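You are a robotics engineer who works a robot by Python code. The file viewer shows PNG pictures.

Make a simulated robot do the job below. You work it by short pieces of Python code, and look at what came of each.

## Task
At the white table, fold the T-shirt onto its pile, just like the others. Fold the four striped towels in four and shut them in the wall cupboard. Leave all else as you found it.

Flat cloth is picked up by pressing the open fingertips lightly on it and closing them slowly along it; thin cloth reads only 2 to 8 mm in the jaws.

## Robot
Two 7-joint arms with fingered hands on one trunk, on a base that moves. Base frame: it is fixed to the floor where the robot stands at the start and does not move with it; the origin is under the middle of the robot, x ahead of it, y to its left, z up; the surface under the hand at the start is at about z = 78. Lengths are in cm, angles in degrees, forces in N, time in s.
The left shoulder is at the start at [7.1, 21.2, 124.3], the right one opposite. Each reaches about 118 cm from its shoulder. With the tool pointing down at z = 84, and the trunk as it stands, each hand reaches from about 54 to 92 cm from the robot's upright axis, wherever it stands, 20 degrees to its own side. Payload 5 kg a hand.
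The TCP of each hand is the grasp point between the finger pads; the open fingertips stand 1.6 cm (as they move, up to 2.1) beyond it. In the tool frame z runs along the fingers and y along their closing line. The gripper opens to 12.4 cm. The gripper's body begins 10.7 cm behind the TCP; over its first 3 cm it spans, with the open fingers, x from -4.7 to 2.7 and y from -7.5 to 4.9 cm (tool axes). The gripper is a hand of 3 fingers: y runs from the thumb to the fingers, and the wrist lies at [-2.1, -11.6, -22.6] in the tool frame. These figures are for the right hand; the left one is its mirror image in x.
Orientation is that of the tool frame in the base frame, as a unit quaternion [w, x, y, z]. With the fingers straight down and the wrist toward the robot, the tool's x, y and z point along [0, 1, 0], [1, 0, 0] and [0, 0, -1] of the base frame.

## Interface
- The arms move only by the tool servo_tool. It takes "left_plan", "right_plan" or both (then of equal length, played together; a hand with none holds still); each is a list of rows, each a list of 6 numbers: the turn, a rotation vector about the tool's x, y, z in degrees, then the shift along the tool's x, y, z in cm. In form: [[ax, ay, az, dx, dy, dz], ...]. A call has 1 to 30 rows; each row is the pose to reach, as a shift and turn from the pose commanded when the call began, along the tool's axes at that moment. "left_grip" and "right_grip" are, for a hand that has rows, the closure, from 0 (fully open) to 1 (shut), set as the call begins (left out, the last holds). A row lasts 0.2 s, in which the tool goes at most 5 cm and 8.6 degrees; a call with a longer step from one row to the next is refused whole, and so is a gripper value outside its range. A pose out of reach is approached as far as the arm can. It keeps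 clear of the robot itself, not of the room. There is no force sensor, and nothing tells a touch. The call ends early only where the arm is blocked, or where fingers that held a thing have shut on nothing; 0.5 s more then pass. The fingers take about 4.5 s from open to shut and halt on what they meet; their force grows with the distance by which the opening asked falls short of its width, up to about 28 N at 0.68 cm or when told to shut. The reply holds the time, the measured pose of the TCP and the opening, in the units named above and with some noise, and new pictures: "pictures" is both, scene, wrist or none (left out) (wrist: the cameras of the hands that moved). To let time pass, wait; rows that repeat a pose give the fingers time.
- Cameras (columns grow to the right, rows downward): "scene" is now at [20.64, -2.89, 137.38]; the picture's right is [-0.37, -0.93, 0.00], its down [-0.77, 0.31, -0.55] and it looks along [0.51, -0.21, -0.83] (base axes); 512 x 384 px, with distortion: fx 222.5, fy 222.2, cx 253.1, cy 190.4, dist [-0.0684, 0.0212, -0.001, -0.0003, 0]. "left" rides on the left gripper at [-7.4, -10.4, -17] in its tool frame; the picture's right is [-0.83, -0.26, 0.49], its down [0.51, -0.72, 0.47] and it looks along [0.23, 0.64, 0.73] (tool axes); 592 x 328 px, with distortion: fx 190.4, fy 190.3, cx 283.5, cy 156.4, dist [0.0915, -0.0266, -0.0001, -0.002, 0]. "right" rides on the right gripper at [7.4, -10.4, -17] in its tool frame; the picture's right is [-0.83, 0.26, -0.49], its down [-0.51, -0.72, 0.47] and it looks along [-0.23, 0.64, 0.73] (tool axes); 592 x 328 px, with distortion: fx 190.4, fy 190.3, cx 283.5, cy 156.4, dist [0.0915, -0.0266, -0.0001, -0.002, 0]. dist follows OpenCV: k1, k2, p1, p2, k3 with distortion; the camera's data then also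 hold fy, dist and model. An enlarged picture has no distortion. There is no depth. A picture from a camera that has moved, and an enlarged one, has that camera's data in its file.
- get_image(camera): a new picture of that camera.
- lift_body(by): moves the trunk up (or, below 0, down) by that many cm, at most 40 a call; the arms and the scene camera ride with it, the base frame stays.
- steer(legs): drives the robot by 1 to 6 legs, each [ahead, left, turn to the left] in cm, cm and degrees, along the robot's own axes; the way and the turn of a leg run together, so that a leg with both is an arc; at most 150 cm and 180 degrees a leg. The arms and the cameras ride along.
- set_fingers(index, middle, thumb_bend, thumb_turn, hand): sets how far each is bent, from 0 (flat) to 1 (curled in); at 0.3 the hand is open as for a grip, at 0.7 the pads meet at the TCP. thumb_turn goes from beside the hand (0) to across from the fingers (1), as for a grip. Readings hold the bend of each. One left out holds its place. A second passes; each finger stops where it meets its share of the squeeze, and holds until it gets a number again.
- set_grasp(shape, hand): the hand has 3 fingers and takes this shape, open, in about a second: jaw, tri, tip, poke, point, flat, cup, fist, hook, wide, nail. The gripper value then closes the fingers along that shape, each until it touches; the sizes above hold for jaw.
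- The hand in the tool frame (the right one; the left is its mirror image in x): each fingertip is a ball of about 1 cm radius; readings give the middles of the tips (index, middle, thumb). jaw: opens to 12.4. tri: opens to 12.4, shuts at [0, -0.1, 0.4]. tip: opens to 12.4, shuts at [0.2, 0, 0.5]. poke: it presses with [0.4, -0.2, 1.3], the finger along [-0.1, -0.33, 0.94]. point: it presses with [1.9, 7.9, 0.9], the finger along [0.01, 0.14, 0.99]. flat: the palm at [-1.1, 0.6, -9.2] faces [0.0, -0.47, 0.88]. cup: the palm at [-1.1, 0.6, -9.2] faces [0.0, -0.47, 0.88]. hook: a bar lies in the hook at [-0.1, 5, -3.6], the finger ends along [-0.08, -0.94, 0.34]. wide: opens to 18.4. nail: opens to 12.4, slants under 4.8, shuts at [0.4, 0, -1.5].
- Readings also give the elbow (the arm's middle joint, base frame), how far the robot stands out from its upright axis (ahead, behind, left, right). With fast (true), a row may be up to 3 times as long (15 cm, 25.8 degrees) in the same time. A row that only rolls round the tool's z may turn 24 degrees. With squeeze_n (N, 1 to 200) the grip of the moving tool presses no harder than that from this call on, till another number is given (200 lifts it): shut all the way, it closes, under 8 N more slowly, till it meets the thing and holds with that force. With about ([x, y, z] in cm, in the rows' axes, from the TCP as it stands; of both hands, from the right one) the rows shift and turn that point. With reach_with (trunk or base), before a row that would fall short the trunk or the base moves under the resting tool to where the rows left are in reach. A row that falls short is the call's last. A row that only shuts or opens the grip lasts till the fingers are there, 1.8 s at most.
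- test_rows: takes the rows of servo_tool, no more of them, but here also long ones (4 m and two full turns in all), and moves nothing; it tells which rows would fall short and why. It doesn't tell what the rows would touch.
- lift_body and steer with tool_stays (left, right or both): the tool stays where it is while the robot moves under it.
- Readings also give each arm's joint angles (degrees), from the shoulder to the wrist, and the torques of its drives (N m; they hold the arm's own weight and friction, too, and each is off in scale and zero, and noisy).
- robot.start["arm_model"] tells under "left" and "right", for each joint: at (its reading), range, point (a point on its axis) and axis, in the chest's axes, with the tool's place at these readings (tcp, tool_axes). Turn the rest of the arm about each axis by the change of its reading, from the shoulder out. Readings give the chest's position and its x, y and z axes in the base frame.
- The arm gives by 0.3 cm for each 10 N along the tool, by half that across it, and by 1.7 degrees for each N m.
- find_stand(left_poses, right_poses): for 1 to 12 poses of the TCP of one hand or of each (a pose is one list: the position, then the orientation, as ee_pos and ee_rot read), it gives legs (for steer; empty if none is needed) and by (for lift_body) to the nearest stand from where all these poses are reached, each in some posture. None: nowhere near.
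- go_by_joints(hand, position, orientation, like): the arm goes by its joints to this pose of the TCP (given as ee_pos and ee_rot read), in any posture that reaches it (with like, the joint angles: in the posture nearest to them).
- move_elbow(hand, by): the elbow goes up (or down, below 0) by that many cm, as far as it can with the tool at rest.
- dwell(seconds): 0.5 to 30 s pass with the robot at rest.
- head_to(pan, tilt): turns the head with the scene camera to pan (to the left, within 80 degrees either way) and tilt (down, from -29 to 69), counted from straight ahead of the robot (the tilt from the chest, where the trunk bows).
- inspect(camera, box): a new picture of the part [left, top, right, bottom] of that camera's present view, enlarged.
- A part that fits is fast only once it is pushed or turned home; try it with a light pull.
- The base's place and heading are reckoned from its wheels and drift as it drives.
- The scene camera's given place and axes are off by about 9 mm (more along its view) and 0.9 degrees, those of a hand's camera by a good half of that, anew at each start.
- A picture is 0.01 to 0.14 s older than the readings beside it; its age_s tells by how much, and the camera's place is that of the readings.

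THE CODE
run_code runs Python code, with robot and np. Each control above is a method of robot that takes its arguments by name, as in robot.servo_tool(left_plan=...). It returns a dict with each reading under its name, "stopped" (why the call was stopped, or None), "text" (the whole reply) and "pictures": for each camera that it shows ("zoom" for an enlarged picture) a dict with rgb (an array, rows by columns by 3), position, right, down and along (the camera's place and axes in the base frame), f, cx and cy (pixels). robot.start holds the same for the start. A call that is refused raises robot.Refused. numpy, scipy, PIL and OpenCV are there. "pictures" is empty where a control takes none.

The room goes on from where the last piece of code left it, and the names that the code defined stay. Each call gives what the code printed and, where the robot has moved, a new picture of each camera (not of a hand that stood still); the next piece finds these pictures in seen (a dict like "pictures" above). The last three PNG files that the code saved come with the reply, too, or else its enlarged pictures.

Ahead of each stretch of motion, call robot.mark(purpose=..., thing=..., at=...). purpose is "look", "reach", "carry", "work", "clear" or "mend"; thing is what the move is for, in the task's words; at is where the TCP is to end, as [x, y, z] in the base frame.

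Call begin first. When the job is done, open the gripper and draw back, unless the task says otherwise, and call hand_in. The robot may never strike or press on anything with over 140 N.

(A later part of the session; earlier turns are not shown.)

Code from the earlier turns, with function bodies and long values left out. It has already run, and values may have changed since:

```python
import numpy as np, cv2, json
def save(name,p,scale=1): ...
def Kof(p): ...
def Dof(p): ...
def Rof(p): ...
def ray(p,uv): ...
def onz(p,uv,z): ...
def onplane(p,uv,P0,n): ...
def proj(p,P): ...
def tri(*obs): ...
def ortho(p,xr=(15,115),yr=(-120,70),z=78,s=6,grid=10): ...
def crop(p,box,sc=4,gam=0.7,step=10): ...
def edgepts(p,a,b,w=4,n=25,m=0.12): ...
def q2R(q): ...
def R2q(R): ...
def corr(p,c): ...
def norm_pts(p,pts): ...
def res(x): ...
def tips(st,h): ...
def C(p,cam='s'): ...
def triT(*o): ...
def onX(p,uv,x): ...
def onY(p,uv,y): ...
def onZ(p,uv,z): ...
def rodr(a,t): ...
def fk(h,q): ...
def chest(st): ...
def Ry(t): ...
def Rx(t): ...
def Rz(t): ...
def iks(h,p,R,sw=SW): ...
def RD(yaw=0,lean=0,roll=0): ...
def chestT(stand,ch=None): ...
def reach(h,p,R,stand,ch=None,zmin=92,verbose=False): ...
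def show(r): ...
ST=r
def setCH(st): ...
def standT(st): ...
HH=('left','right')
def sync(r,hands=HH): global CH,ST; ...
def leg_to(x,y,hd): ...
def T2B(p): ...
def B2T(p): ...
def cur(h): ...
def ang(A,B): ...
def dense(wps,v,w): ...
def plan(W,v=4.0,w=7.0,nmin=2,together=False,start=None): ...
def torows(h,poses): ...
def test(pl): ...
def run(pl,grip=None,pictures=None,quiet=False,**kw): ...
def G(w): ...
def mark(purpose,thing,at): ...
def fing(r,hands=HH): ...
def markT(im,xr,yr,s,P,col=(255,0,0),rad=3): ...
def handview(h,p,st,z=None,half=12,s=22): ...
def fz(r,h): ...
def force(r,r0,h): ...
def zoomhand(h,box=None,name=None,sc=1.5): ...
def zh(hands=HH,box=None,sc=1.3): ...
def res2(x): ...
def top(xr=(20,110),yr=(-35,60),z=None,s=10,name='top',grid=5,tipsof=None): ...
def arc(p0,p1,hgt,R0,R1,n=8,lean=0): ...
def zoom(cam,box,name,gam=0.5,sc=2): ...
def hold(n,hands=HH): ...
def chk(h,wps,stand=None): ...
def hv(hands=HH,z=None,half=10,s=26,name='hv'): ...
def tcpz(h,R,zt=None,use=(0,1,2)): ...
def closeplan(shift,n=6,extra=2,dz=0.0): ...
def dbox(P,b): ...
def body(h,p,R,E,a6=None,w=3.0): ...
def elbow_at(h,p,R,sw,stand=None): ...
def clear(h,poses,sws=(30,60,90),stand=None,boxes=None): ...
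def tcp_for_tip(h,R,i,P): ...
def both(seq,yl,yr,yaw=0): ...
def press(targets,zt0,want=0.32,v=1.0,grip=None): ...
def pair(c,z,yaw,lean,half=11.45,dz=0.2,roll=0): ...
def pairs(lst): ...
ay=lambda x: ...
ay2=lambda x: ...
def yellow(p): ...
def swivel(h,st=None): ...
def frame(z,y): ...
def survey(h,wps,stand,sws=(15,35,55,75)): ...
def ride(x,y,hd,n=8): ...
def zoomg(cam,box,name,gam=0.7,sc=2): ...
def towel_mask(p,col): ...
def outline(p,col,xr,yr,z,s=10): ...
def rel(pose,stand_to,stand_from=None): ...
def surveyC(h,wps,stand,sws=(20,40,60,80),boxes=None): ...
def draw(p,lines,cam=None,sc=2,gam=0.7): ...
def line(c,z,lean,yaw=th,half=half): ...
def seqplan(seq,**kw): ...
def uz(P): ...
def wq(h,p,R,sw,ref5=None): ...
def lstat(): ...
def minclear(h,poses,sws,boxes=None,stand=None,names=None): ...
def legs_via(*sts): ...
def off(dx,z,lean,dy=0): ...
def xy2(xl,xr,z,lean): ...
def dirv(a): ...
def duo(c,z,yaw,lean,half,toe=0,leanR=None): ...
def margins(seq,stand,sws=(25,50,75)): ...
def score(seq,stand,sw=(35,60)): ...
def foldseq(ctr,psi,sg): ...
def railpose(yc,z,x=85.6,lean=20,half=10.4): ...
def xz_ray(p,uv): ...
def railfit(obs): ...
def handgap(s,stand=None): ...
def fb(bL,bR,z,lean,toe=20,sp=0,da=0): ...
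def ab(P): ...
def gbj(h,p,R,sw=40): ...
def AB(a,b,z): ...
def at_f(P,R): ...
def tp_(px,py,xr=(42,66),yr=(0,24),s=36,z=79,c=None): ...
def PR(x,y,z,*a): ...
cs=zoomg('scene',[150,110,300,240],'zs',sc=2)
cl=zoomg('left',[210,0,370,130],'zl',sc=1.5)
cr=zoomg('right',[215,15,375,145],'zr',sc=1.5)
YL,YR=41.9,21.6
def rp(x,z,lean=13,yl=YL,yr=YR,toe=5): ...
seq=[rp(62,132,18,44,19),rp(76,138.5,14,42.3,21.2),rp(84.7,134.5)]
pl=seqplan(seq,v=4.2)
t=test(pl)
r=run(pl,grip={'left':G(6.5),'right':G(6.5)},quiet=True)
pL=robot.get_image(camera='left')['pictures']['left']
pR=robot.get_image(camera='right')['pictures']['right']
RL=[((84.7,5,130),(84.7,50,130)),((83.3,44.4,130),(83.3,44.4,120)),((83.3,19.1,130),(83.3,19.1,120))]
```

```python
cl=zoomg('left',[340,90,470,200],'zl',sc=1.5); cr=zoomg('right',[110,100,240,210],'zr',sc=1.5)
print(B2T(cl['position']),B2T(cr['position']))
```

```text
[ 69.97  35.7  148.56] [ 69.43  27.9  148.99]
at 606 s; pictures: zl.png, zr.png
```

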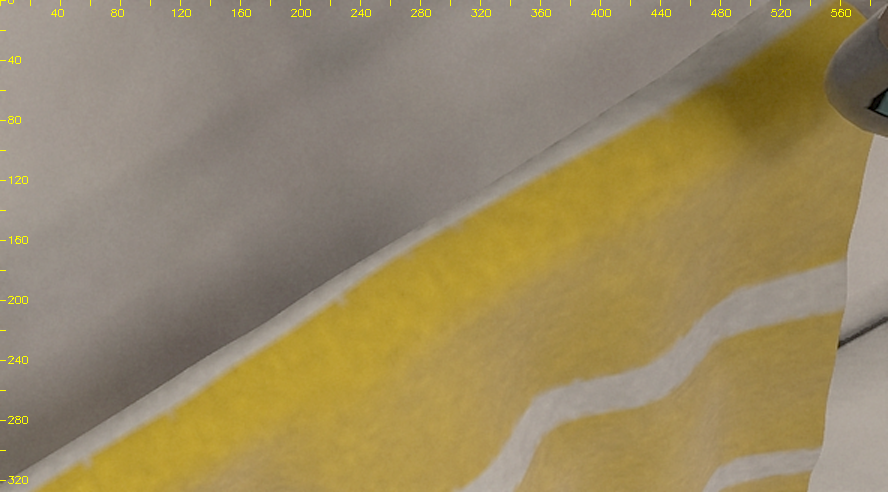

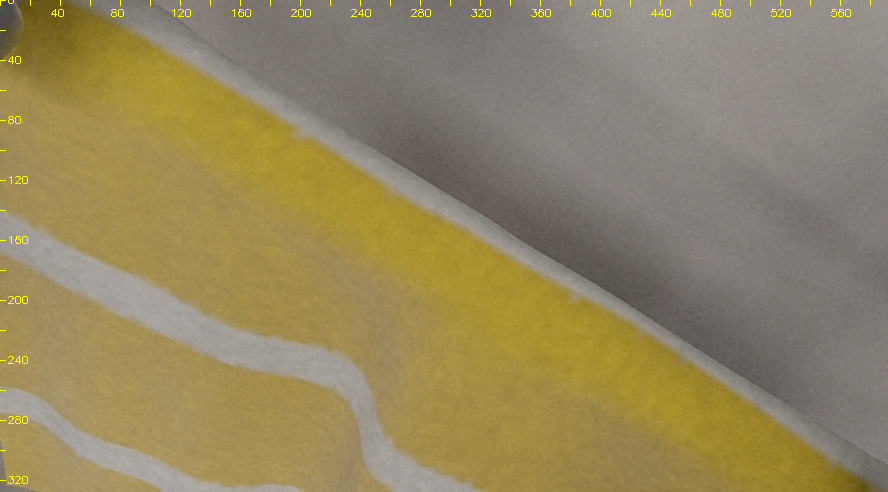

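```python
seq=[rp(84.75,132.5,5),rp(84.7,130.15,-3)]
margins(seq,standT(ST),sws=(25,40,60))
pl=seqplan(seq,v=1.5,w=4); t=test(pl); assert 'every row' in t['text']
r=run(pl,quiet=True); fing(r)
r=run(hold(9),grip={'left':1.0,'right':1.0},squeeze_n=8,quiet=True); fing(r)
zh()
```

```text
l:31/34/41 q6=-81  r:24/29/35 q6=-82
   l:29/32/37 q6=-83  r:22/26/30 q6=-84
5 rows; every row is in reach
left fingertips at the last pose, as now bent (base frame): [[96.7, 13.4, 129.4], [97.6, 15.7, 129.4], [89.2, 17.4, 130.0]]
right fingertips at the last pose, as now bent (base frame): [[91.6, -3.7, 129.4], [91.1, -6.0, 129.4], [83.1, -2.8, 129.9]]
 left err=[ 0.02 -0.05 -0.02] w=6.33 bend=[0.49, 0.49, 0.5, 1.0] tipz=[129.41 129.4  130.09] tool=[[-0.95, 4.26, 0.5], [1.62, 4.19, 0.51], [-0.01, -4.36, 0.27]]
 right err=[ 0.05 -0.15 -0.07] w=6.24 bend=[0.49, 0.49, 0.51, 1.0] tipz=[129.39 129.38 129.85] tool=[[0.95, 4.29, 0.47], [-1.47, 4.19, 0.48], [-0.02, -4.26, 0.46]]
 left err=[ 0.07 -0.06 -0.03] w=1.11 bend=[0.65, 0.67, 0.62, 1.0] tipz=[129.44 129.47 129.86] tool=[[-0.97, 1.39, 0.61], [1.47, 1.32, 0.58], [-0.01, -2.48, 0.38]]
 right err=[ 0.05 -0.14 -0.11] w=1.11 bend=[0.66, 0.67, 0.61, 1.0] tipz=[129.41 129.35 129.77] tool=[[0.76, 1.21, 0.57], [-1.63, 1.23, 0.62], [0.03, -2.62, 0.41]]
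at 613 s; pictures: scene, right, left, zh.png
```

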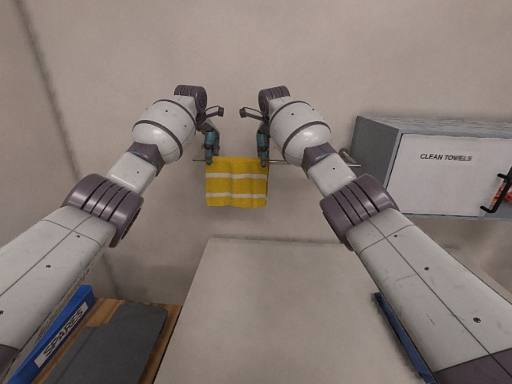

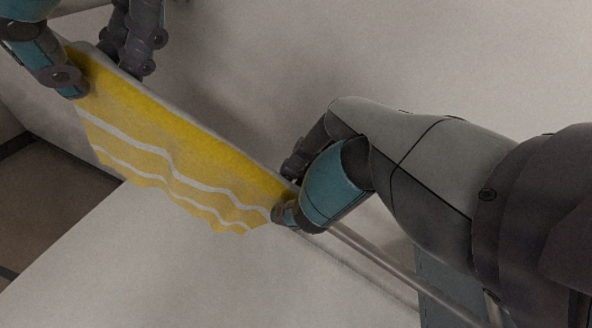

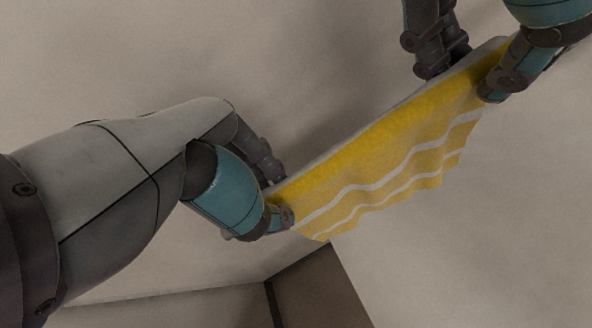

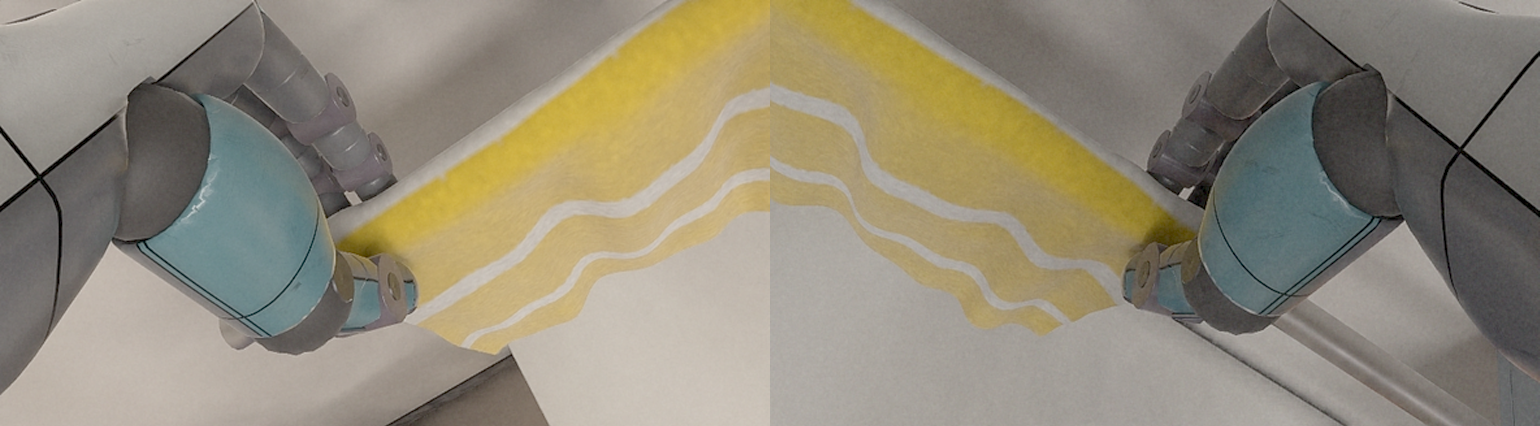

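```python
dz=np.cumsum([0.25]*5+[0.18]*13)
pl={}
for h in HH:
    p,R=cur(h); pl[h]=[(p+np.array([-0.35*min(1,(i+1)/6),0,z_]),R) for i,z_ in enumerate(dz)]
r=run(pl,quiet=True); fing(r)
zh()
```

```text
left err=[ 0.03 -0.01 -0.03] w=0.06 bend=[0.7, 0.71, 0.67, 1.0] tipz=[133.23 133.15 133.58] tool=[[-0.82, 0.72, 0.45], [1.51, 0.49, 0.53], [-0.05, -1.54, 0.21]]
 right err=[-0.05 -0.    0.04] w=0.36 bend=[0.7, 0.71, 0.65, 1.0] tipz=[133.23 133.35 133.56] tool=[[0.82, 0.56, 0.52], [-1.58, 0.66, 0.39], [0.0, -1.6, 0.3]]
at 618 s; pictures: scene, right, left, zh.png
```

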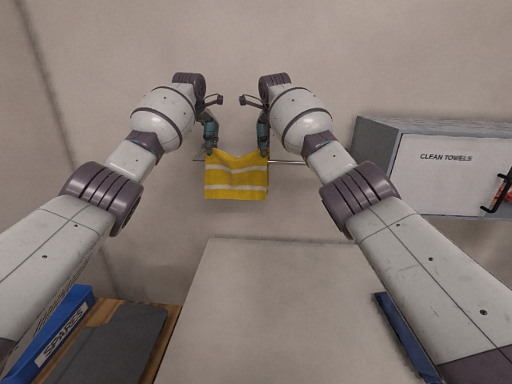

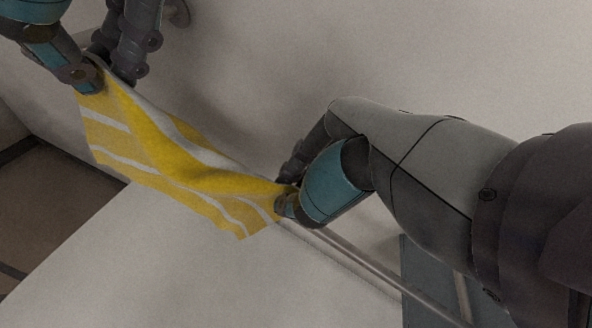

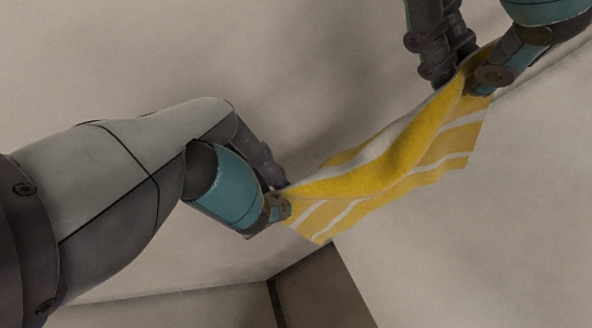

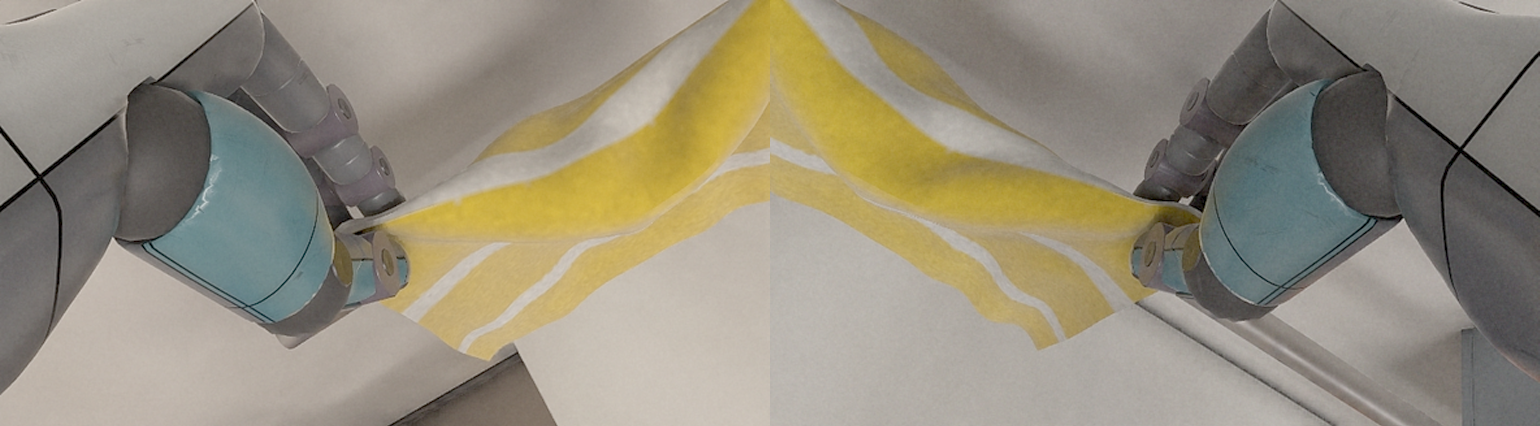

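```python
SL=(-18,-30,32); psi=40; ctr=np.array([60,5,0.]); dl=dirv(psi)
Yc=31.75
c0=duo(ctr+dl*-19,108,psi,12,11,6); c0r={h:rel(c0[h],SL) for h in HH}; print({h:c0r[h][0] for h in HH})
seq=[duo((84.2,Yc),134.6,0,0,10.7,5),duo((82.5,Yc),138,0,7,11,6),duo((76,Yc),142,0,13,11,6),duo((67,Yc-1),141,0,15,11,6),duo((58,Yc-8),126,3,14,11,6),c0r]
margins(seq,standT(ST))
pl=seqplan(seq,v=3.2); t=test(pl); assert 'every row' in t['text']
mark('carry','yellow towel',ctr+dl*9.5+np.array([0,0,81.5]))
r=run(hold(2),grip={'left':1.0,'right':1.0},squeeze_n=200,quiet=True); fing(r)
r=run(pl,quiet=True); fing(r); print(swivel('left'),swivel('right'))
lg=ride(*SL); print(lg)
```

```text
{'left': array([ 51.81,  19.84, 108.  ]), 'right': array([ 55.63,  -1.82, 108.  ])}
   l:27/33/42 q6=-82  r:23/30/34 q6=-83
   l:27/34/45 q6=-81  r:26/32/40 q6=-83
   l:20/30/44 q6=-85  r:18/26/38 q6=-89
   l:12/24/39 q6=-91  r:9/18/32 q6=-97
   l:9/19/26 q6=-96  r:10/21/27 q6=-94
   l:13/16/24 q6=-99  r:25/25/25 q6=-76
22 rows; every row is in reach
left fingertips at the last pose, as now bent (base frame): [[55.9, 3.1, 107.6], [56.2, 5.4, 107.6], [54.0, 4.4, 107.4]]
right fingertips at the last pose, as now bent (base frame): [[53.4, -17.0, 107.6], [53.4, -19.4, 107.7], [51.2, -17.8, 107.4]]
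 left err=[ 0.05  0.   -0.05] w=0.0 bend=[0.7, 0.72, 0.67, 1.0] tipz=[133.04 133.38 133.5 ] tool=[[-0.97, 0.48, 0.63], [1.56, 0.18, 0.3], [-0.04, -1.39, 0.26]]
 right err=[-0.04 -0.01  0.02] w=0.0 bend=[0.7, 0.71, 0.66, 1.0] tipz=[133.29 133.32 133.54] tool=[[0.62, 0.48, 0.45], [-1.51, 0.35, 0.42], [0.0, -1.6, 0.3]]
 left err=[0.03 0.   0.01] w=0.0 bend=[0.68, 0.72, 0.69, 1.0] tipz=[107.49 107.67 107.36] tool=[[-0.97, 0.48, 0.63], [1.63, 0.08, 0.37], [-0.01, -1.48, 0.35]]
 right err=[-0.05 -0.02 -0.02] w=0.0 bend=[0.7, 0.71, 0.67, 1.0] tipz=[107.52 107.59 107.24] tool=[[0.8, 0.55, 0.58], [-1.35, 0.28, 0.46], [0.11, -1.52, 0.43]]
33.0 59.0
left ends at [ 38.   1. 108.]
right ends at [ 52. -16. 108.]
{}
[-20.300119315347523, -47.741241453494915, 29.999999999999996]
at 624 s; pictures: scene, right, left
```

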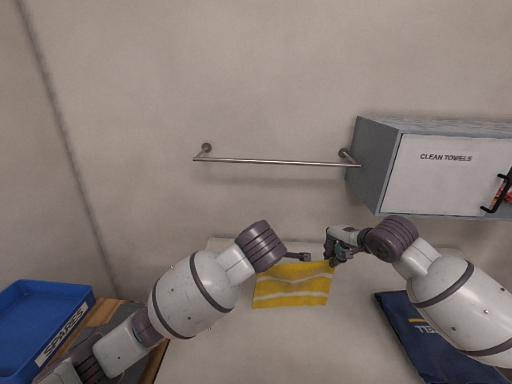

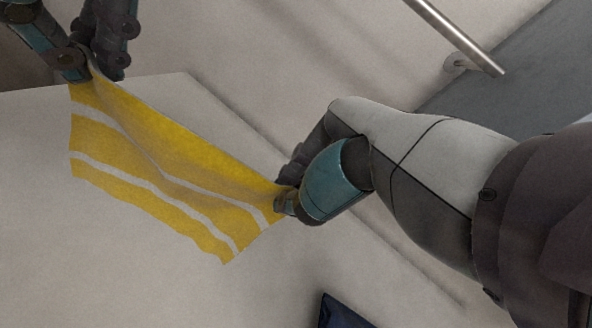

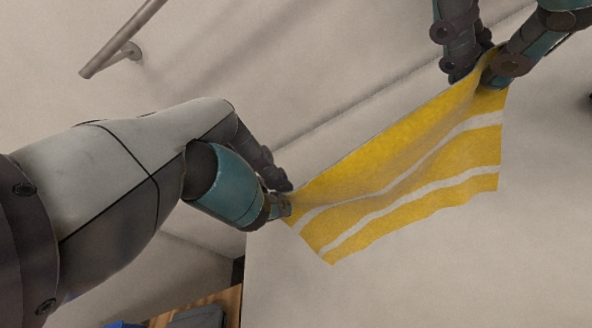

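```python
r=robot.steer(legs=[lg]); sync(r); print(r['stopped'],standT(r),cur('left')[0],cur('right')[0]); fing(r)
r=robot.head_to(pan=0,tilt=48); sync(r,[])
cl=zoomg('left',[260,60,540,300],'zl',sc=1.5); cr=zoomg('right',[40,50,320,290],'zr',sc=1.5)
```

```text
None (np.float64(-17.072842374284605), np.float64(-31.170766003786817), np.float64(31.299999999999997)) [ 39.43  -0.53 107.98] [ 53.28 -17.59 108.  ]
 left err=[0. 0. 0.] w=0.0 bend=[0.68, 0.72, 0.69, 1.0] tipz=[107.46 107.56 107.31] tool=[[-0.97, 0.48, 0.63], [1.79, 0.13, 0.46], [0.07, -1.47, 0.37]]
 right err=[0. 0. 0.] w=0.0 bend=[0.69, 0.71, 0.67, 1.0] tipz=[107.55 107.56 107.33] tool=[[0.8, 0.55, 0.58], [-1.35, 0.19, 0.49], [0.22, -1.53, 0.36]]
at 632 s; pictures: scene, right, left, zl.png, zr.png
```

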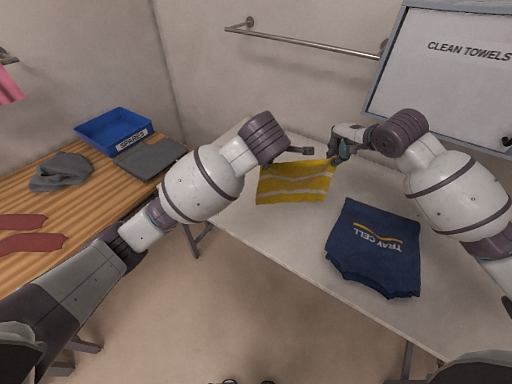

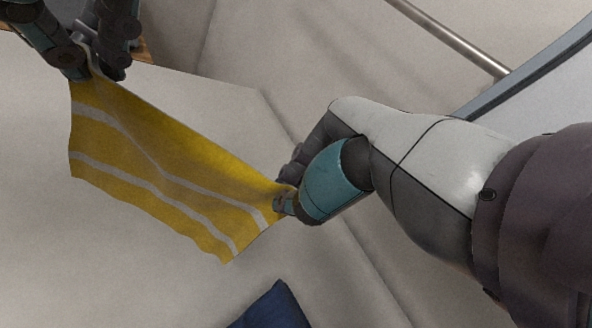

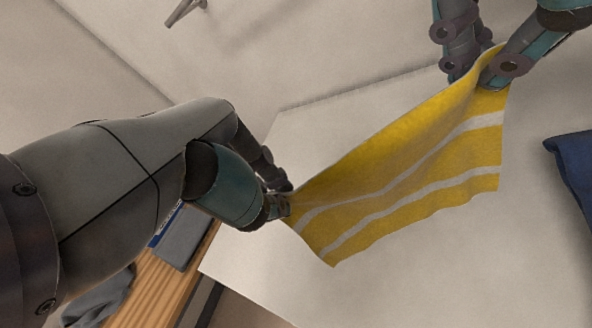

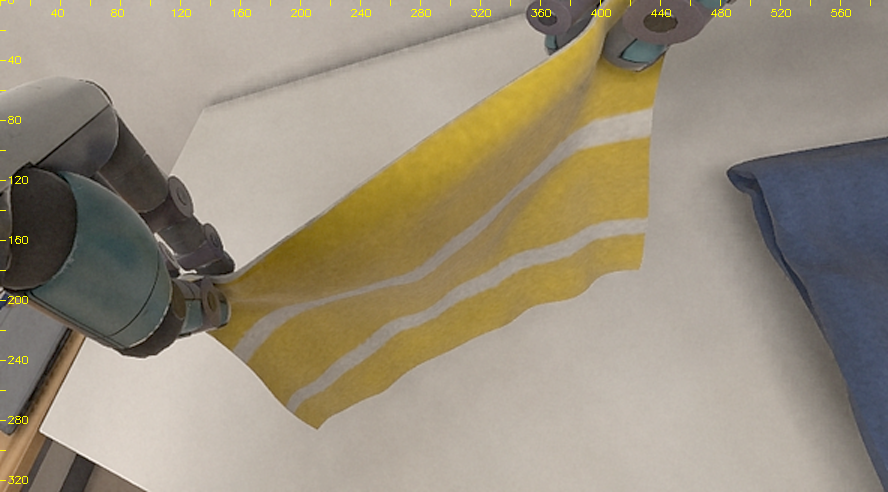

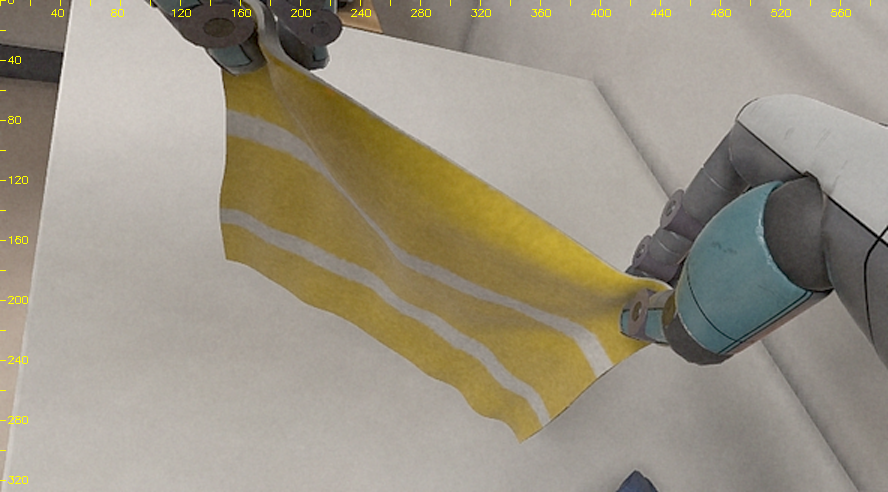

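```python
print(triT((cl,(212,286)),(cr,(151,172))), triT((cl,(426,179)),(cr,(347,294))))
```

```text
(array([37.2,  1.1, 87.2]), [0.13, 0.13]) (array([ 52.7, -19.5,  86.9]), [0.17, 0.17])
at 632 s; pictures: none, as the robot has not moved
```

```python
SZ=[(-19.3,105,12),(-17.6,101.7,12),(-13.5,99.8,13),(-7,97.3,14),(-1,92.5,16),(5,86,18),(9.5,81.5,19)]
seq=[duo(ctr+dl*s,z,psi,l,11,6) for s,z,l in SZ]
margins(seq,standT(ST))
pl=seqplan(seq,v=2.0); t=test(pl); assert 'every row' in t['text']
r=run(pl,quiet=True); fing(r); print(swivel('left'),swivel('right'))
cs=top((30,85),(-25,35),z=78.8,s=15,name='top')
```

```text
l:16/18/25 q6=-97  r:26/26/26 q6=-73
   l:21/23/29 q6=-92  r:30/30/30 q6=-69
   l:27/28/34 q6=-87  r:36/36/36 q6=-65
   l:36/37/42 q6=-78  r:42/47/47 q6=-58
   l:34/45/50 q6=-68  r:40/55/60 q6=-48
   l:31/41/44 q6=-55  r:37/49/57 q6=-36
   l:28/36/39 q6=-45  r:34/43/47 q6=-26
22 rows; every row is in reach
left fingertips at the last pose, as now bent (base frame): [[64.2, 0.7, 81.1], [62.9, 3.2, 81.1], [62.1, 1.2, 80.7]]
right fingertips at the last pose, as now bent (base frame): [[72.2, -17.8, 81.1], [73.0, -20.0, 81.1], [70.8, -19.4, 80.6]]
 left err=[-0.05 -0.08  0.04] w=0.0 bend=[0.68, 0.72, 0.69, 1.0] tipz=[81.1  81.16 80.71] tool=[[-0.97, 0.48, 0.63], [1.79, 0.13, 0.46], [0.07, -1.47, 0.37]]
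 right err=[ 0.16 -0.09 -0.02] w=0.0 bend=[0.69, 0.71, 0.67, 1.0] tipz=[81.11 81.08 80.64] tool=[[0.8, 0.55, 0.58], [-1.35, 0.19, 0.49], [0.22, -1.53, 0.36]]
39.0 45.0
at 637 s; pictures: scene, right, left, top.png
```

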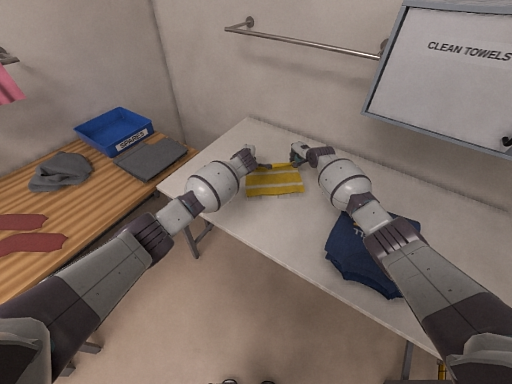

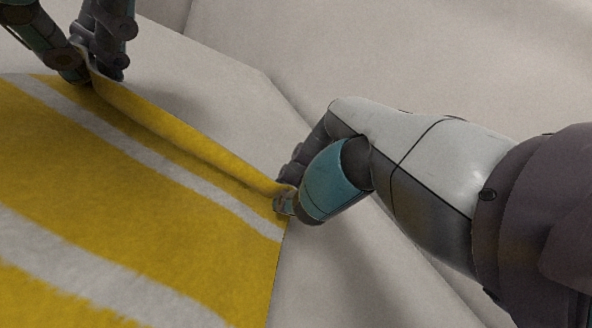

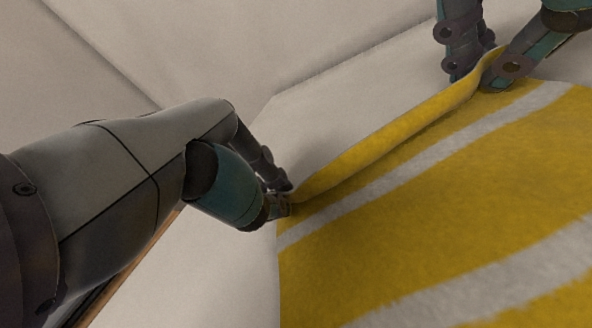

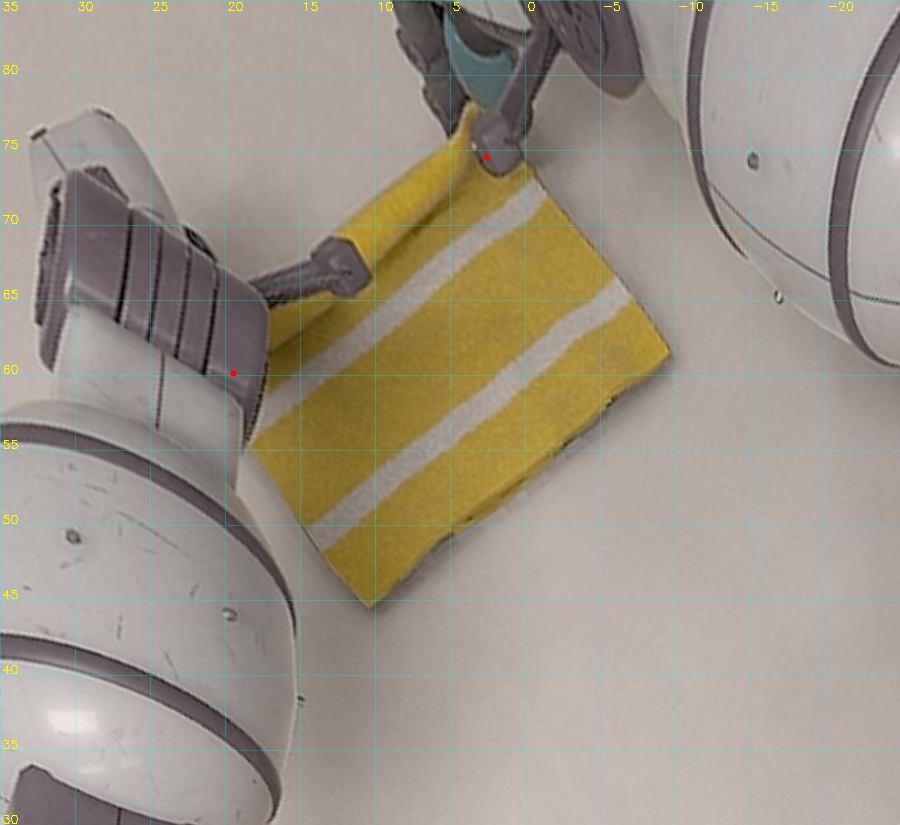

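```python
cs=zoomg('scene',[240,160,310,205],'zs',sc=2.2)
```

```text
at 637 s; pictures: zs.png
```

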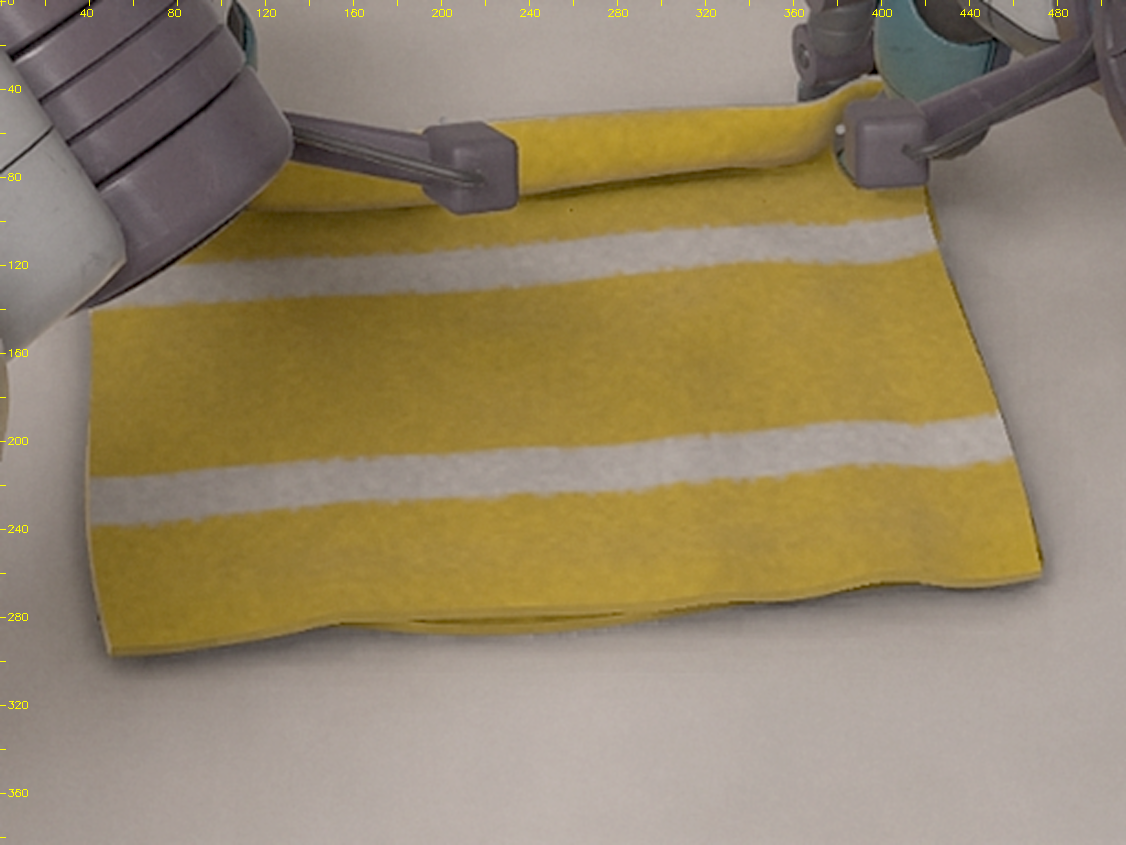

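```python
def sl(P): P=np.array(P); return np.round([(P-ctr)[:2]@dl[:2],(P-ctr)[:2]@dirv(psi+90)[:2]],2)
for col in [[(42,128),(40,227),(50,295)],[(160,125),(160,217),(160,279)],[(240,121),(240,213),(240,276),(240,286)],[(320,113),(320,207),(320,272)],[(390,110),(390,201),(390,262)],[(423,106),(456,197),(472,257)]]:
    print([sl(onZ(cs,uv,78.7)).tolist() for uv in col])
print('hanging',triT((cl,(195,271)),(cr,(147,143))),triT((cl,(160,236)),(cr,(150,81))),triT((cl,(431,150)),(cr,(363,279))),triT((cl,(433,81)),(cr,(402,248))))
pL=robot.get_image(camera='left')['pictures']['left']; pR=robot.get_image(camera='right')['pictures']['right']
```

```text
[[6.37, 13.07], [-2.54, 14.08], [-8.18, 14.03]]
[[5.8, 5.23], [-2.52, 6.46], [-7.65, 7.22]]
[[5.6, -0.16], [-2.73, 1.36], [-7.95, 2.32], [-8.75, 2.46]]
[[5.78, -5.66], [-2.78, -3.8], [-8.18, -2.63]]
[[5.55, -10.42], [-2.75, -8.37], [-7.85, -7.11]]
[[5.69, -12.74], [-2.87, -12.68], [-8.01, -12.28]]
hanging (array([37.2,  0.6, 93.1]), [0.06, 0.06]) (array([ 37.9,   0.5, 101.3]), [0.04, 0.04]) (array([ 52.3, -19.4,  92.9]), [0.2, 0.2]) (array([ 53.2, -19.3, 100.8]), [0.07, 0.07])
at 637 s; pictures: none, as the robot has not moved
```

```python
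z1=robot.inspect(camera='scene',box=[243,180,311,205])['pictures']['zoom']
im=z1['rgb']; print(im.shape)
im=((im/255.)**0.6*255).astype(np.uint8)
save('zs',cv2.resize(im,None,fx=3,fy=3,interpolation=cv2.INTER_CUBIC))
```

```text
(384, 512, 3)
at 637 s; pictures: zs.png
```

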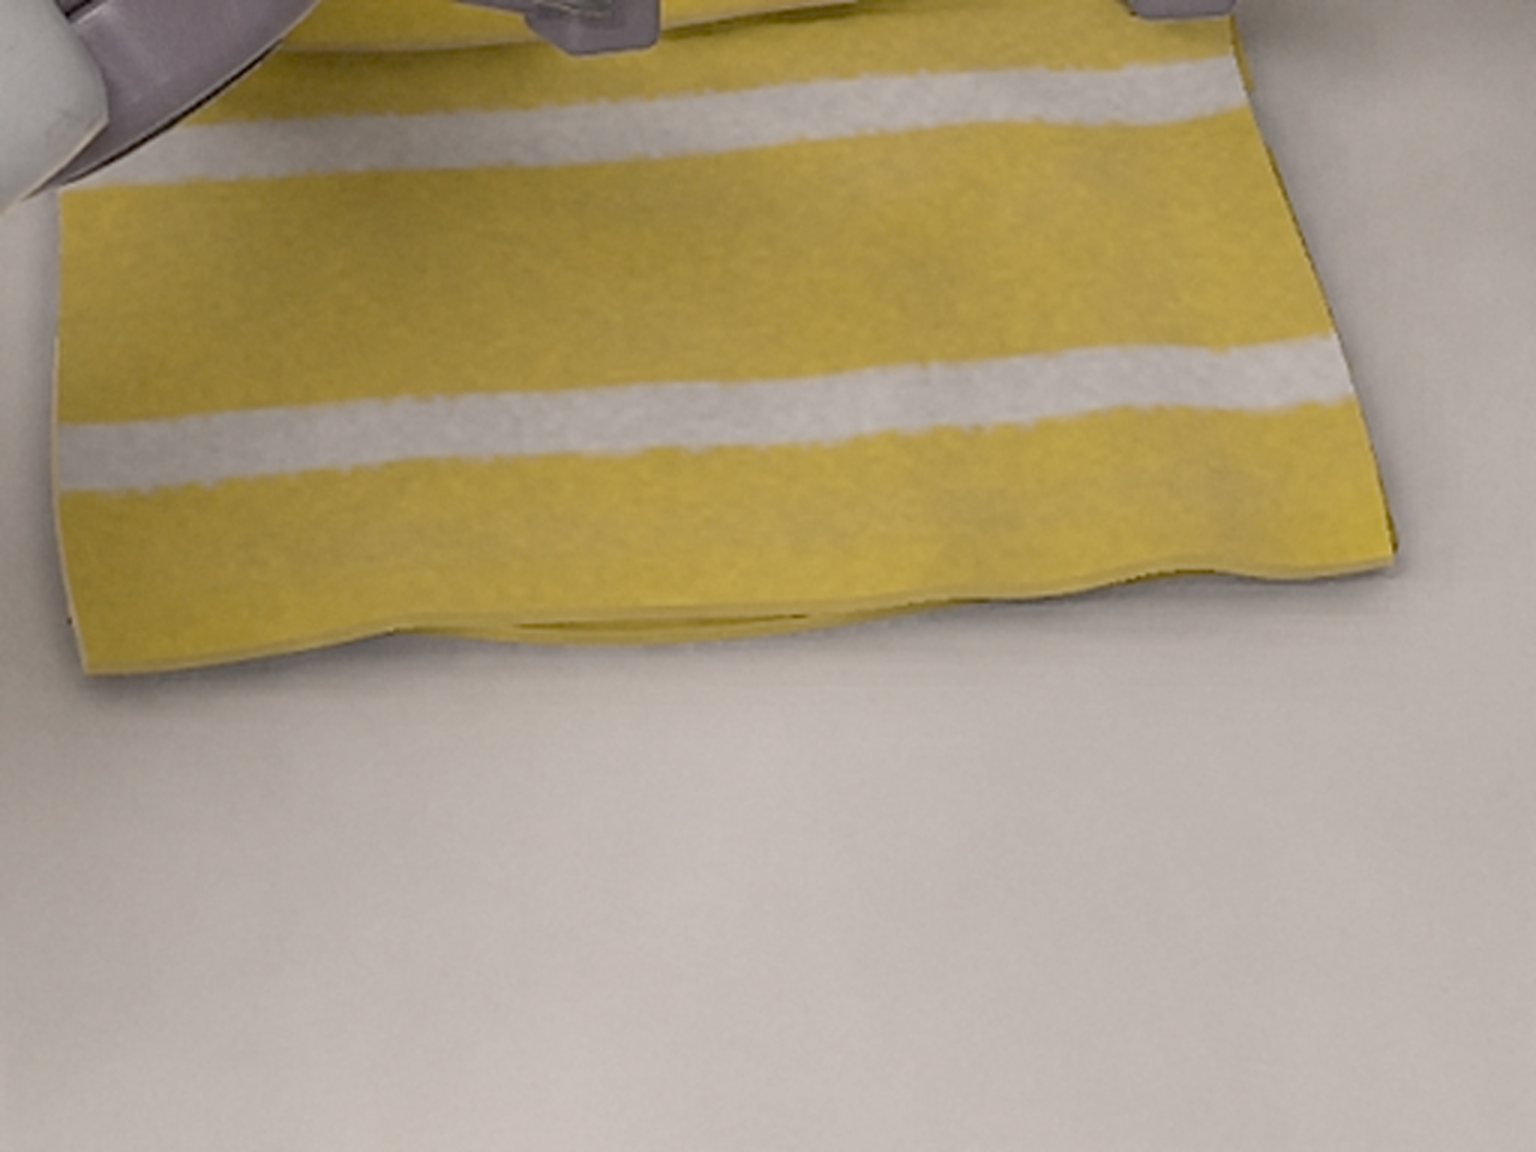

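```python
mark('clear','yellow towel',ctr+dl*9+np.array([0,0,92]))
pl=seqplan([duo(ctr+dl*11,82.3,psi,21,11,6)],v=0.3,nmin=7); print(len(pl['left']))
r=run(pl,grip={'left':G(4.3),'right':G(4.3)},quiet=True); fing(r)
pl=seqplan([duo(ctr+dl*11.3,85,psi,21,11,6),duo(ctr+dl*8,91,psi,18,11,6)],v=2.5)
r=run(pl,quiet=True)
cs=top((30,85),(-25,35),z=78.8,s=15,name='top')
```

```text
7
 left err=[ 0.01 -0.05  0.02] w=4.41 bend=[0.56, 0.56, 0.56, 1.0] tipz=[83.   82.94 80.81] tool=[[-0.91, 3.06, 0.44], [1.48, 3.1, 0.52], [0.01, -3.16, 0.41]]
 right err=[ 0.1  -0.11 -0.03] w=4.44 bend=[0.56, 0.56, 0.55, 1.0] tipz=[82.98 83.   80.8 ] tool=[[0.83, 3.11, 0.43], [-1.61, 3.11, 0.42], [0.0, -3.32, 0.3]]
at 640 s; pictures: scene, right, left, top.png
```

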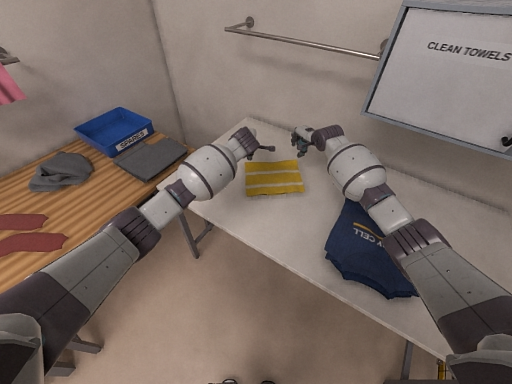

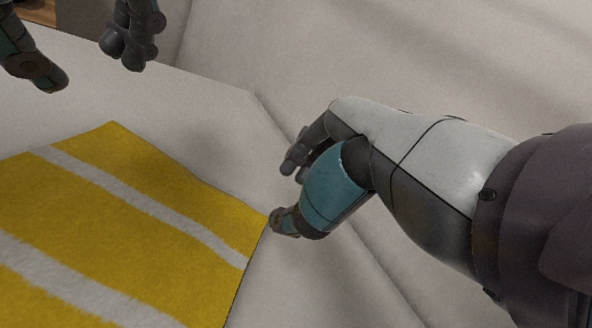

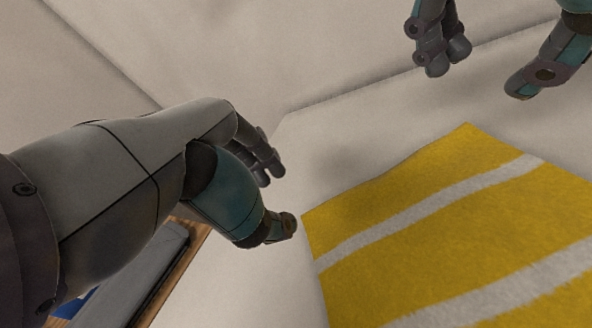

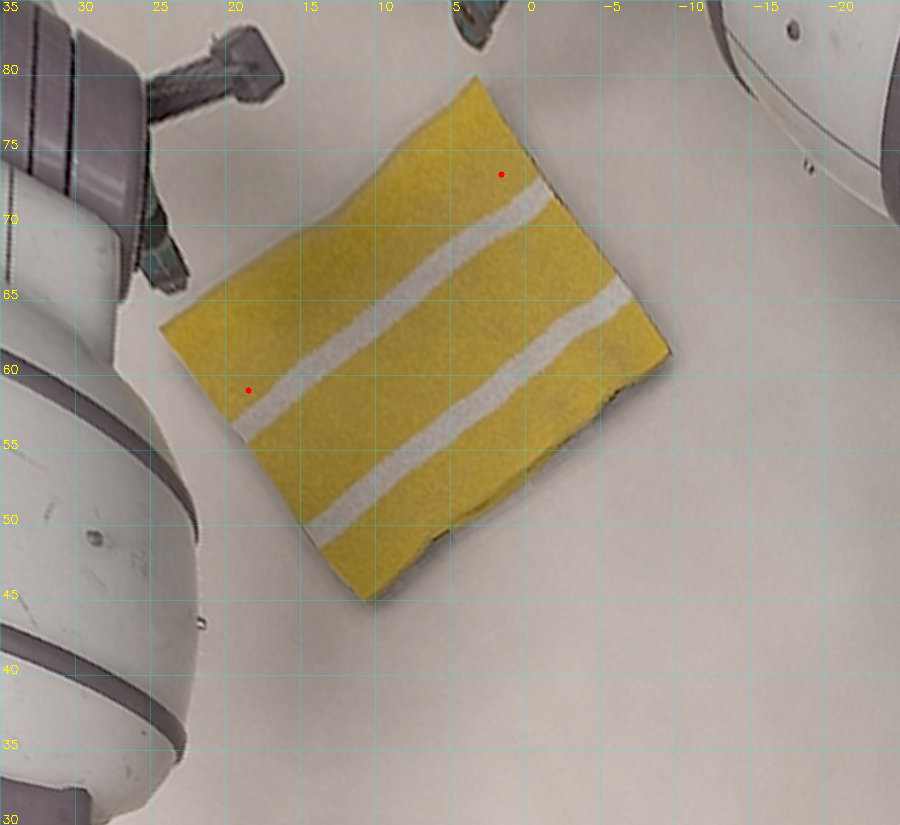

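```python
mc=np.array([62.3,7.1,0]); y2=-54; e2=dirv(y2)
def d2(s,z,l,half=8.2,toe=14,t=0): return duo(mc+e2*s+dirv(y2+90)*t,z,y2,l,half,toe)
print(handgap(d2(0,80,1.5)),handgap(d2(0,80,1.5,8.2,12)))
seqC=[d2(-10,97,10),d2(0,84,1.5),d2(0,80,1.5),d2(-1,87,2),d2(-4,93,5),d2(-1,90,7),d2(4,86,10),d2(8,82,15)]
for st in [(-14,19,-28),(-12,20,-32),(-10,20,-36),(-16,20,-30)]:
    print(st); margins(seqC+[{'right':PR(72,12,80,36,-5)}],st)
```

```text
Traceback (most recent call last):
  File "code234", line 3, in <module>
    print(handgap(d2(0,80,1.5)),handgap(d2(0,80,1.5,8.2,12)))
          ~~~~~~~^^^^^^^^^^^^^^
  File "code169", line 6, in handgap
    e=elbow_at(h,*s[h],[45],stand); P,rad=body(h,*s[h],e[0][0]); sg=1 if h=='right' else -1
                                                       ~^^^
TypeError: 'NoneType' object is not subscriptable
at 640 s; pictures: none, as the robot has not moved
```

```python
SF=(-14,19,-28)
print(handgap(d2(0,80,1.5),SF),handgap(d2(0,80,1.5,8.2,12),SF))
seqC=[d2(-10,97,10),d2(0,84,1.5),d2(0,80,1.5),d2(-1,87,2),d2(-4,93,5),d2(-1,90,7),d2(4,86,10),d2(8,82,15)]
for st in [(-14,19,-28),(-12,20,-32),(-10,20,-36),(-8,20,-30)]:
    print(st); margins(seqC+[{'right':PR(72,12,80,36,-5)}],st)
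```

```text
(2.9, (np.int64(0), np.int64(0))) (2.0, (np.int64(0), np.int64(0)))
(-14, 19, -28)
   l:27/44/46 q6=-71  r:10/11/18 q6=-104
   l:39/51/66 q6=-64  r:24/29/29 q6=-84
   l:41/54/66 q6=-61  r:24/28/28 q6=-81
   l:36/49/64 q6=-66  r:24/27/29 q6=-88
   l:31/45/56 q6=-70  r:17/19/27 q6=-96
   l:36/51/61 q6=-64  r:23/24/30 q6=-91
   l:42/56/67 q6=-57  r:25/30/30 q6=-83
   l:41/53/60 q6=-48  r:25/30/29 q6=-76
   r:OUT
(-12, 20, -32)
   l:25/40/40 q6=-73  r:10/11/18 q6=-104
   l:37/50/62 q6=-65  r:23/28/27 q6=-84
   l:40/53/66 q6=-62  r:23/27/26 q6=-81
   l:34/47/58 q6=-68  r:23/27/28 q6=-88
   l:29/44/50 q6=-71  r:17/20/27 q6=-95
   l:35/49/55 q6=-66  r:23/24/28 q6=-91
   l:42/57/65 q6=-58  r:24/29/28 q6=-83
   l:41/55/66 q6=-49  r:24/28/28 q6=-76
   r:OUT
(-10, 20, -36)
   l:22/35/35 q6=-75  r:9/11/18 q6=-104
   l:34/48/56 q6=-67  r:22/26/25 q6=-84
   l:38/51/60 q6=-64  r:22/25/23 q6=-81
   l:31/45/52 q6=-70  r:22/26/25 q6=-88
   l:26/42/44 q6=-73  r:17/20/25 q6=-95
   l:32/47/49 q6=-68  r:23/24/25 q6=-91
   l:41/55/58 q6=-60  r:23/27/26 q6=-83
   l:41/56/67 q6=-51  r:23/27/25 q6=-76
   r:OUT
(-8, 20, -30)
   l:25/35/35 q6=-73  r:6/7/15 q6=-108
   l:36/50/56 q6=-65  r:25/27/32 q6=-88
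   l:40/53/60 q6=-62  r:28/31/31 q6=-84
   l:33/47/53 q6=-68  r:21/24/31 q6=-91
   l:28/44/44 q6=-71  r:14/16/24 q6=-99
   l:34/49/50 q6=-66  r:19/20/27 q6=-95
   l:41/57/59 q6=-57  r:28/28/32 q6=-87
   l:40/55/67 q6=-48  r:29/34/33 q6=-80
   r:7/10/11 q6=-47
at 640 s; pictures: none, as the robot has not moved
```

```python
SF=(-9,18.5,-28)
seqC=[d2(-7,96,6),d2(0,84,1.5),d2(0,80,1.5),d2(0,87,1.5),d2(-1.5,93,3,t=-3),d2(1.5,90,5,t=-4),d2(6,86,9,t=-4),d2(10,82,14,t=-4)]
margins(seqC+[{'right':PR(69.5,6,80,36,-5)},{'right':PR(69.5,6,86,36,-2)}],SF)
pre={h:rel(seqC[0][h],SF) for h in HH}; print({h:pre[h][0] for h in HH})
for h in HH: survey(h,[pre[h]],standT(ST)); survey(h,[seqC[2][h],seqC[-1][h]],SF)
```

```text
l:25/41/41 q6=-74  r:8/10/19 q6=-105
   l:37/50/59 q6=-65  r:24/26/32 q6=-89
   l:40/53/63 q6=-62  r:28/30/31 q6=-85
   l:34/48/57 q6=-67  r:21/24/31 q6=-91
   l:29/44/47 q6=-71  r:14/16/25 q6=-99
   l:35/50/51 q6=-65  r:19/21/28 q6=-94
   l:41/57/59 q6=-56  r:28/28/32 q6=-87
   l:40/54/65 q6=-47  r:32/35/37 q6=-80
   r:14/19/20 q6=-50
   r:17/23/24 q6=-52
{'left': array([21.4, 31.8, 96. ]), 'right': array([22.92, 15.47, 96.  ])}
   l [21. 32. 96.]  | 15: m19 E[-18.   8.  95.] pil50 | 35: m31 E[-26.  15.  98.] rai55 | 55: m41 E[-32.  23. 105.] rai55 | 75: m41 E[-36.  29. 114.] rai55
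   l [69. 12. 80.]  | 15: m34 E[24. 36. 95.] rai12 | 35: m45 E[28. 45. 97.] rai11 | 55: m56 E[ 32.  52. 103.] rai11 | 75: m63 E[ 36.  56. 110.] rai11
   l [72.  1. 82.]  | 15: m34 E[27. 34. 96.] rai11 | 35: m45 E[30. 42. 99.] rai11 | 55: m56 E[ 35.  48. 104.] rai11 | 75: m65 E[ 39.  51. 110.] rai11
   r [23. 15. 96.]  | 15: m9 E[ 17. -31.  98.] pil10 | 35: m8 E[ 26. -31. 105.] pil12 | 55: m11 E[ 33. -29. 115.] pil21 | 75: m19 E[ 36. -27. 126.] cup24
   r [56.  2. 80.]  | 15: m25 E[  6. -11.  97.] pil20 | 35: m28 E[ 10. -18. 102.] pil18 | 55: m31 E[ 14. -23. 110.] pil19 | 75: m31 E[ 19. -24. 118.] pil22
   r [58. -8. 82.]  | 15: m28 E[  2. -13.  96.] pil12 | 35: m36 E[  6. -21. 101.] pil12 | 55: m35 E[ 10. -26. 108.] pil12 | 75: m37 E[ 15. -29. 117.] pil12
at 640 s; pictures: none, as the robot has not moved
```

```python
P0=d2(-4,93,3,8.6,14); pre={h:rel(P0[h],SF) for h in HH}
mid=duo((48,21),96,22,10,10,9)
pl=seqplan([mid,pre],v=4.3); t=test(pl); assert 'every row' in t['text']
print([handgap({h:pl[h][i] for h in HH})[0] for i in range(0,len(pl['left']),2)])
mark('reach','yellow towel',mc+np.array([0,0,80]))
r=run(pl,grip={'left':G(5),'right':G(5)},quiet=True); print(swivel('left'),swivel('right'),B2T(r['left_elbow']),B2T(r['right_elbow']))
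lg=ride(*SF); print(lg)
```

```text
13 rows; every row is in reach
left fingertips at the last pose, as now bent (base frame): [[35.0, 22.0, 92.7], [36.1, 24.1, 92.7], [29.7, 25.5, 92.5]]
right fingertips at the last pose, as now bent (base frame): [[32.4, 8.1, 92.6], [32.5, 5.7, 92.6], [26.1, 7.0, 92.5]]
[6.0, 5.8, 5.6, 4.8, 4.2, 3.8, 3.9]
84.0 13.0 [-32.    31.54 118.21] [ 15.86 -31.68  97.71]
left ends at [67. 16. 93.]
right ends at [53.  5. 93.]
{}
[9.929193128654855, 51.72458380373783, -59.300000000000004]
at 644 s; pictures: scene, right, left
```

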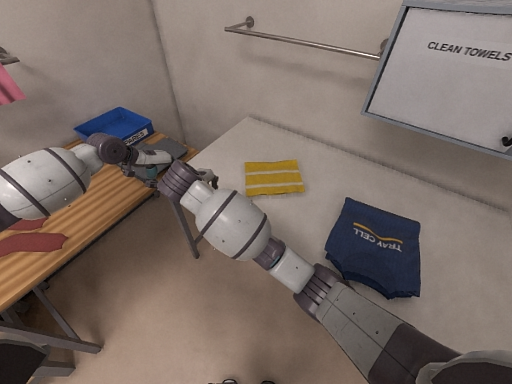

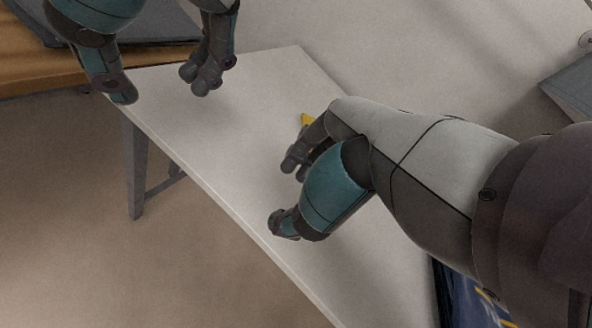

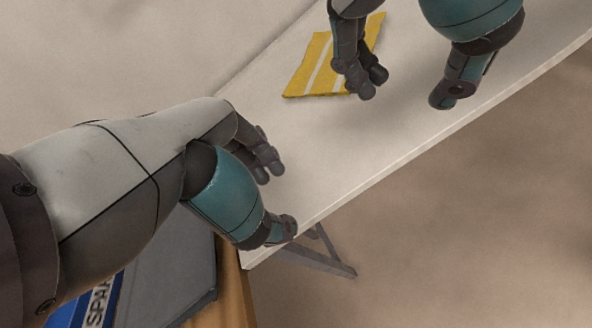

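```python
cl=zoomg('left',[275,60,365,110],'zl',sc=2.2,gam=0.6)
```

```text
at 644 s; pictures: zl.png
```

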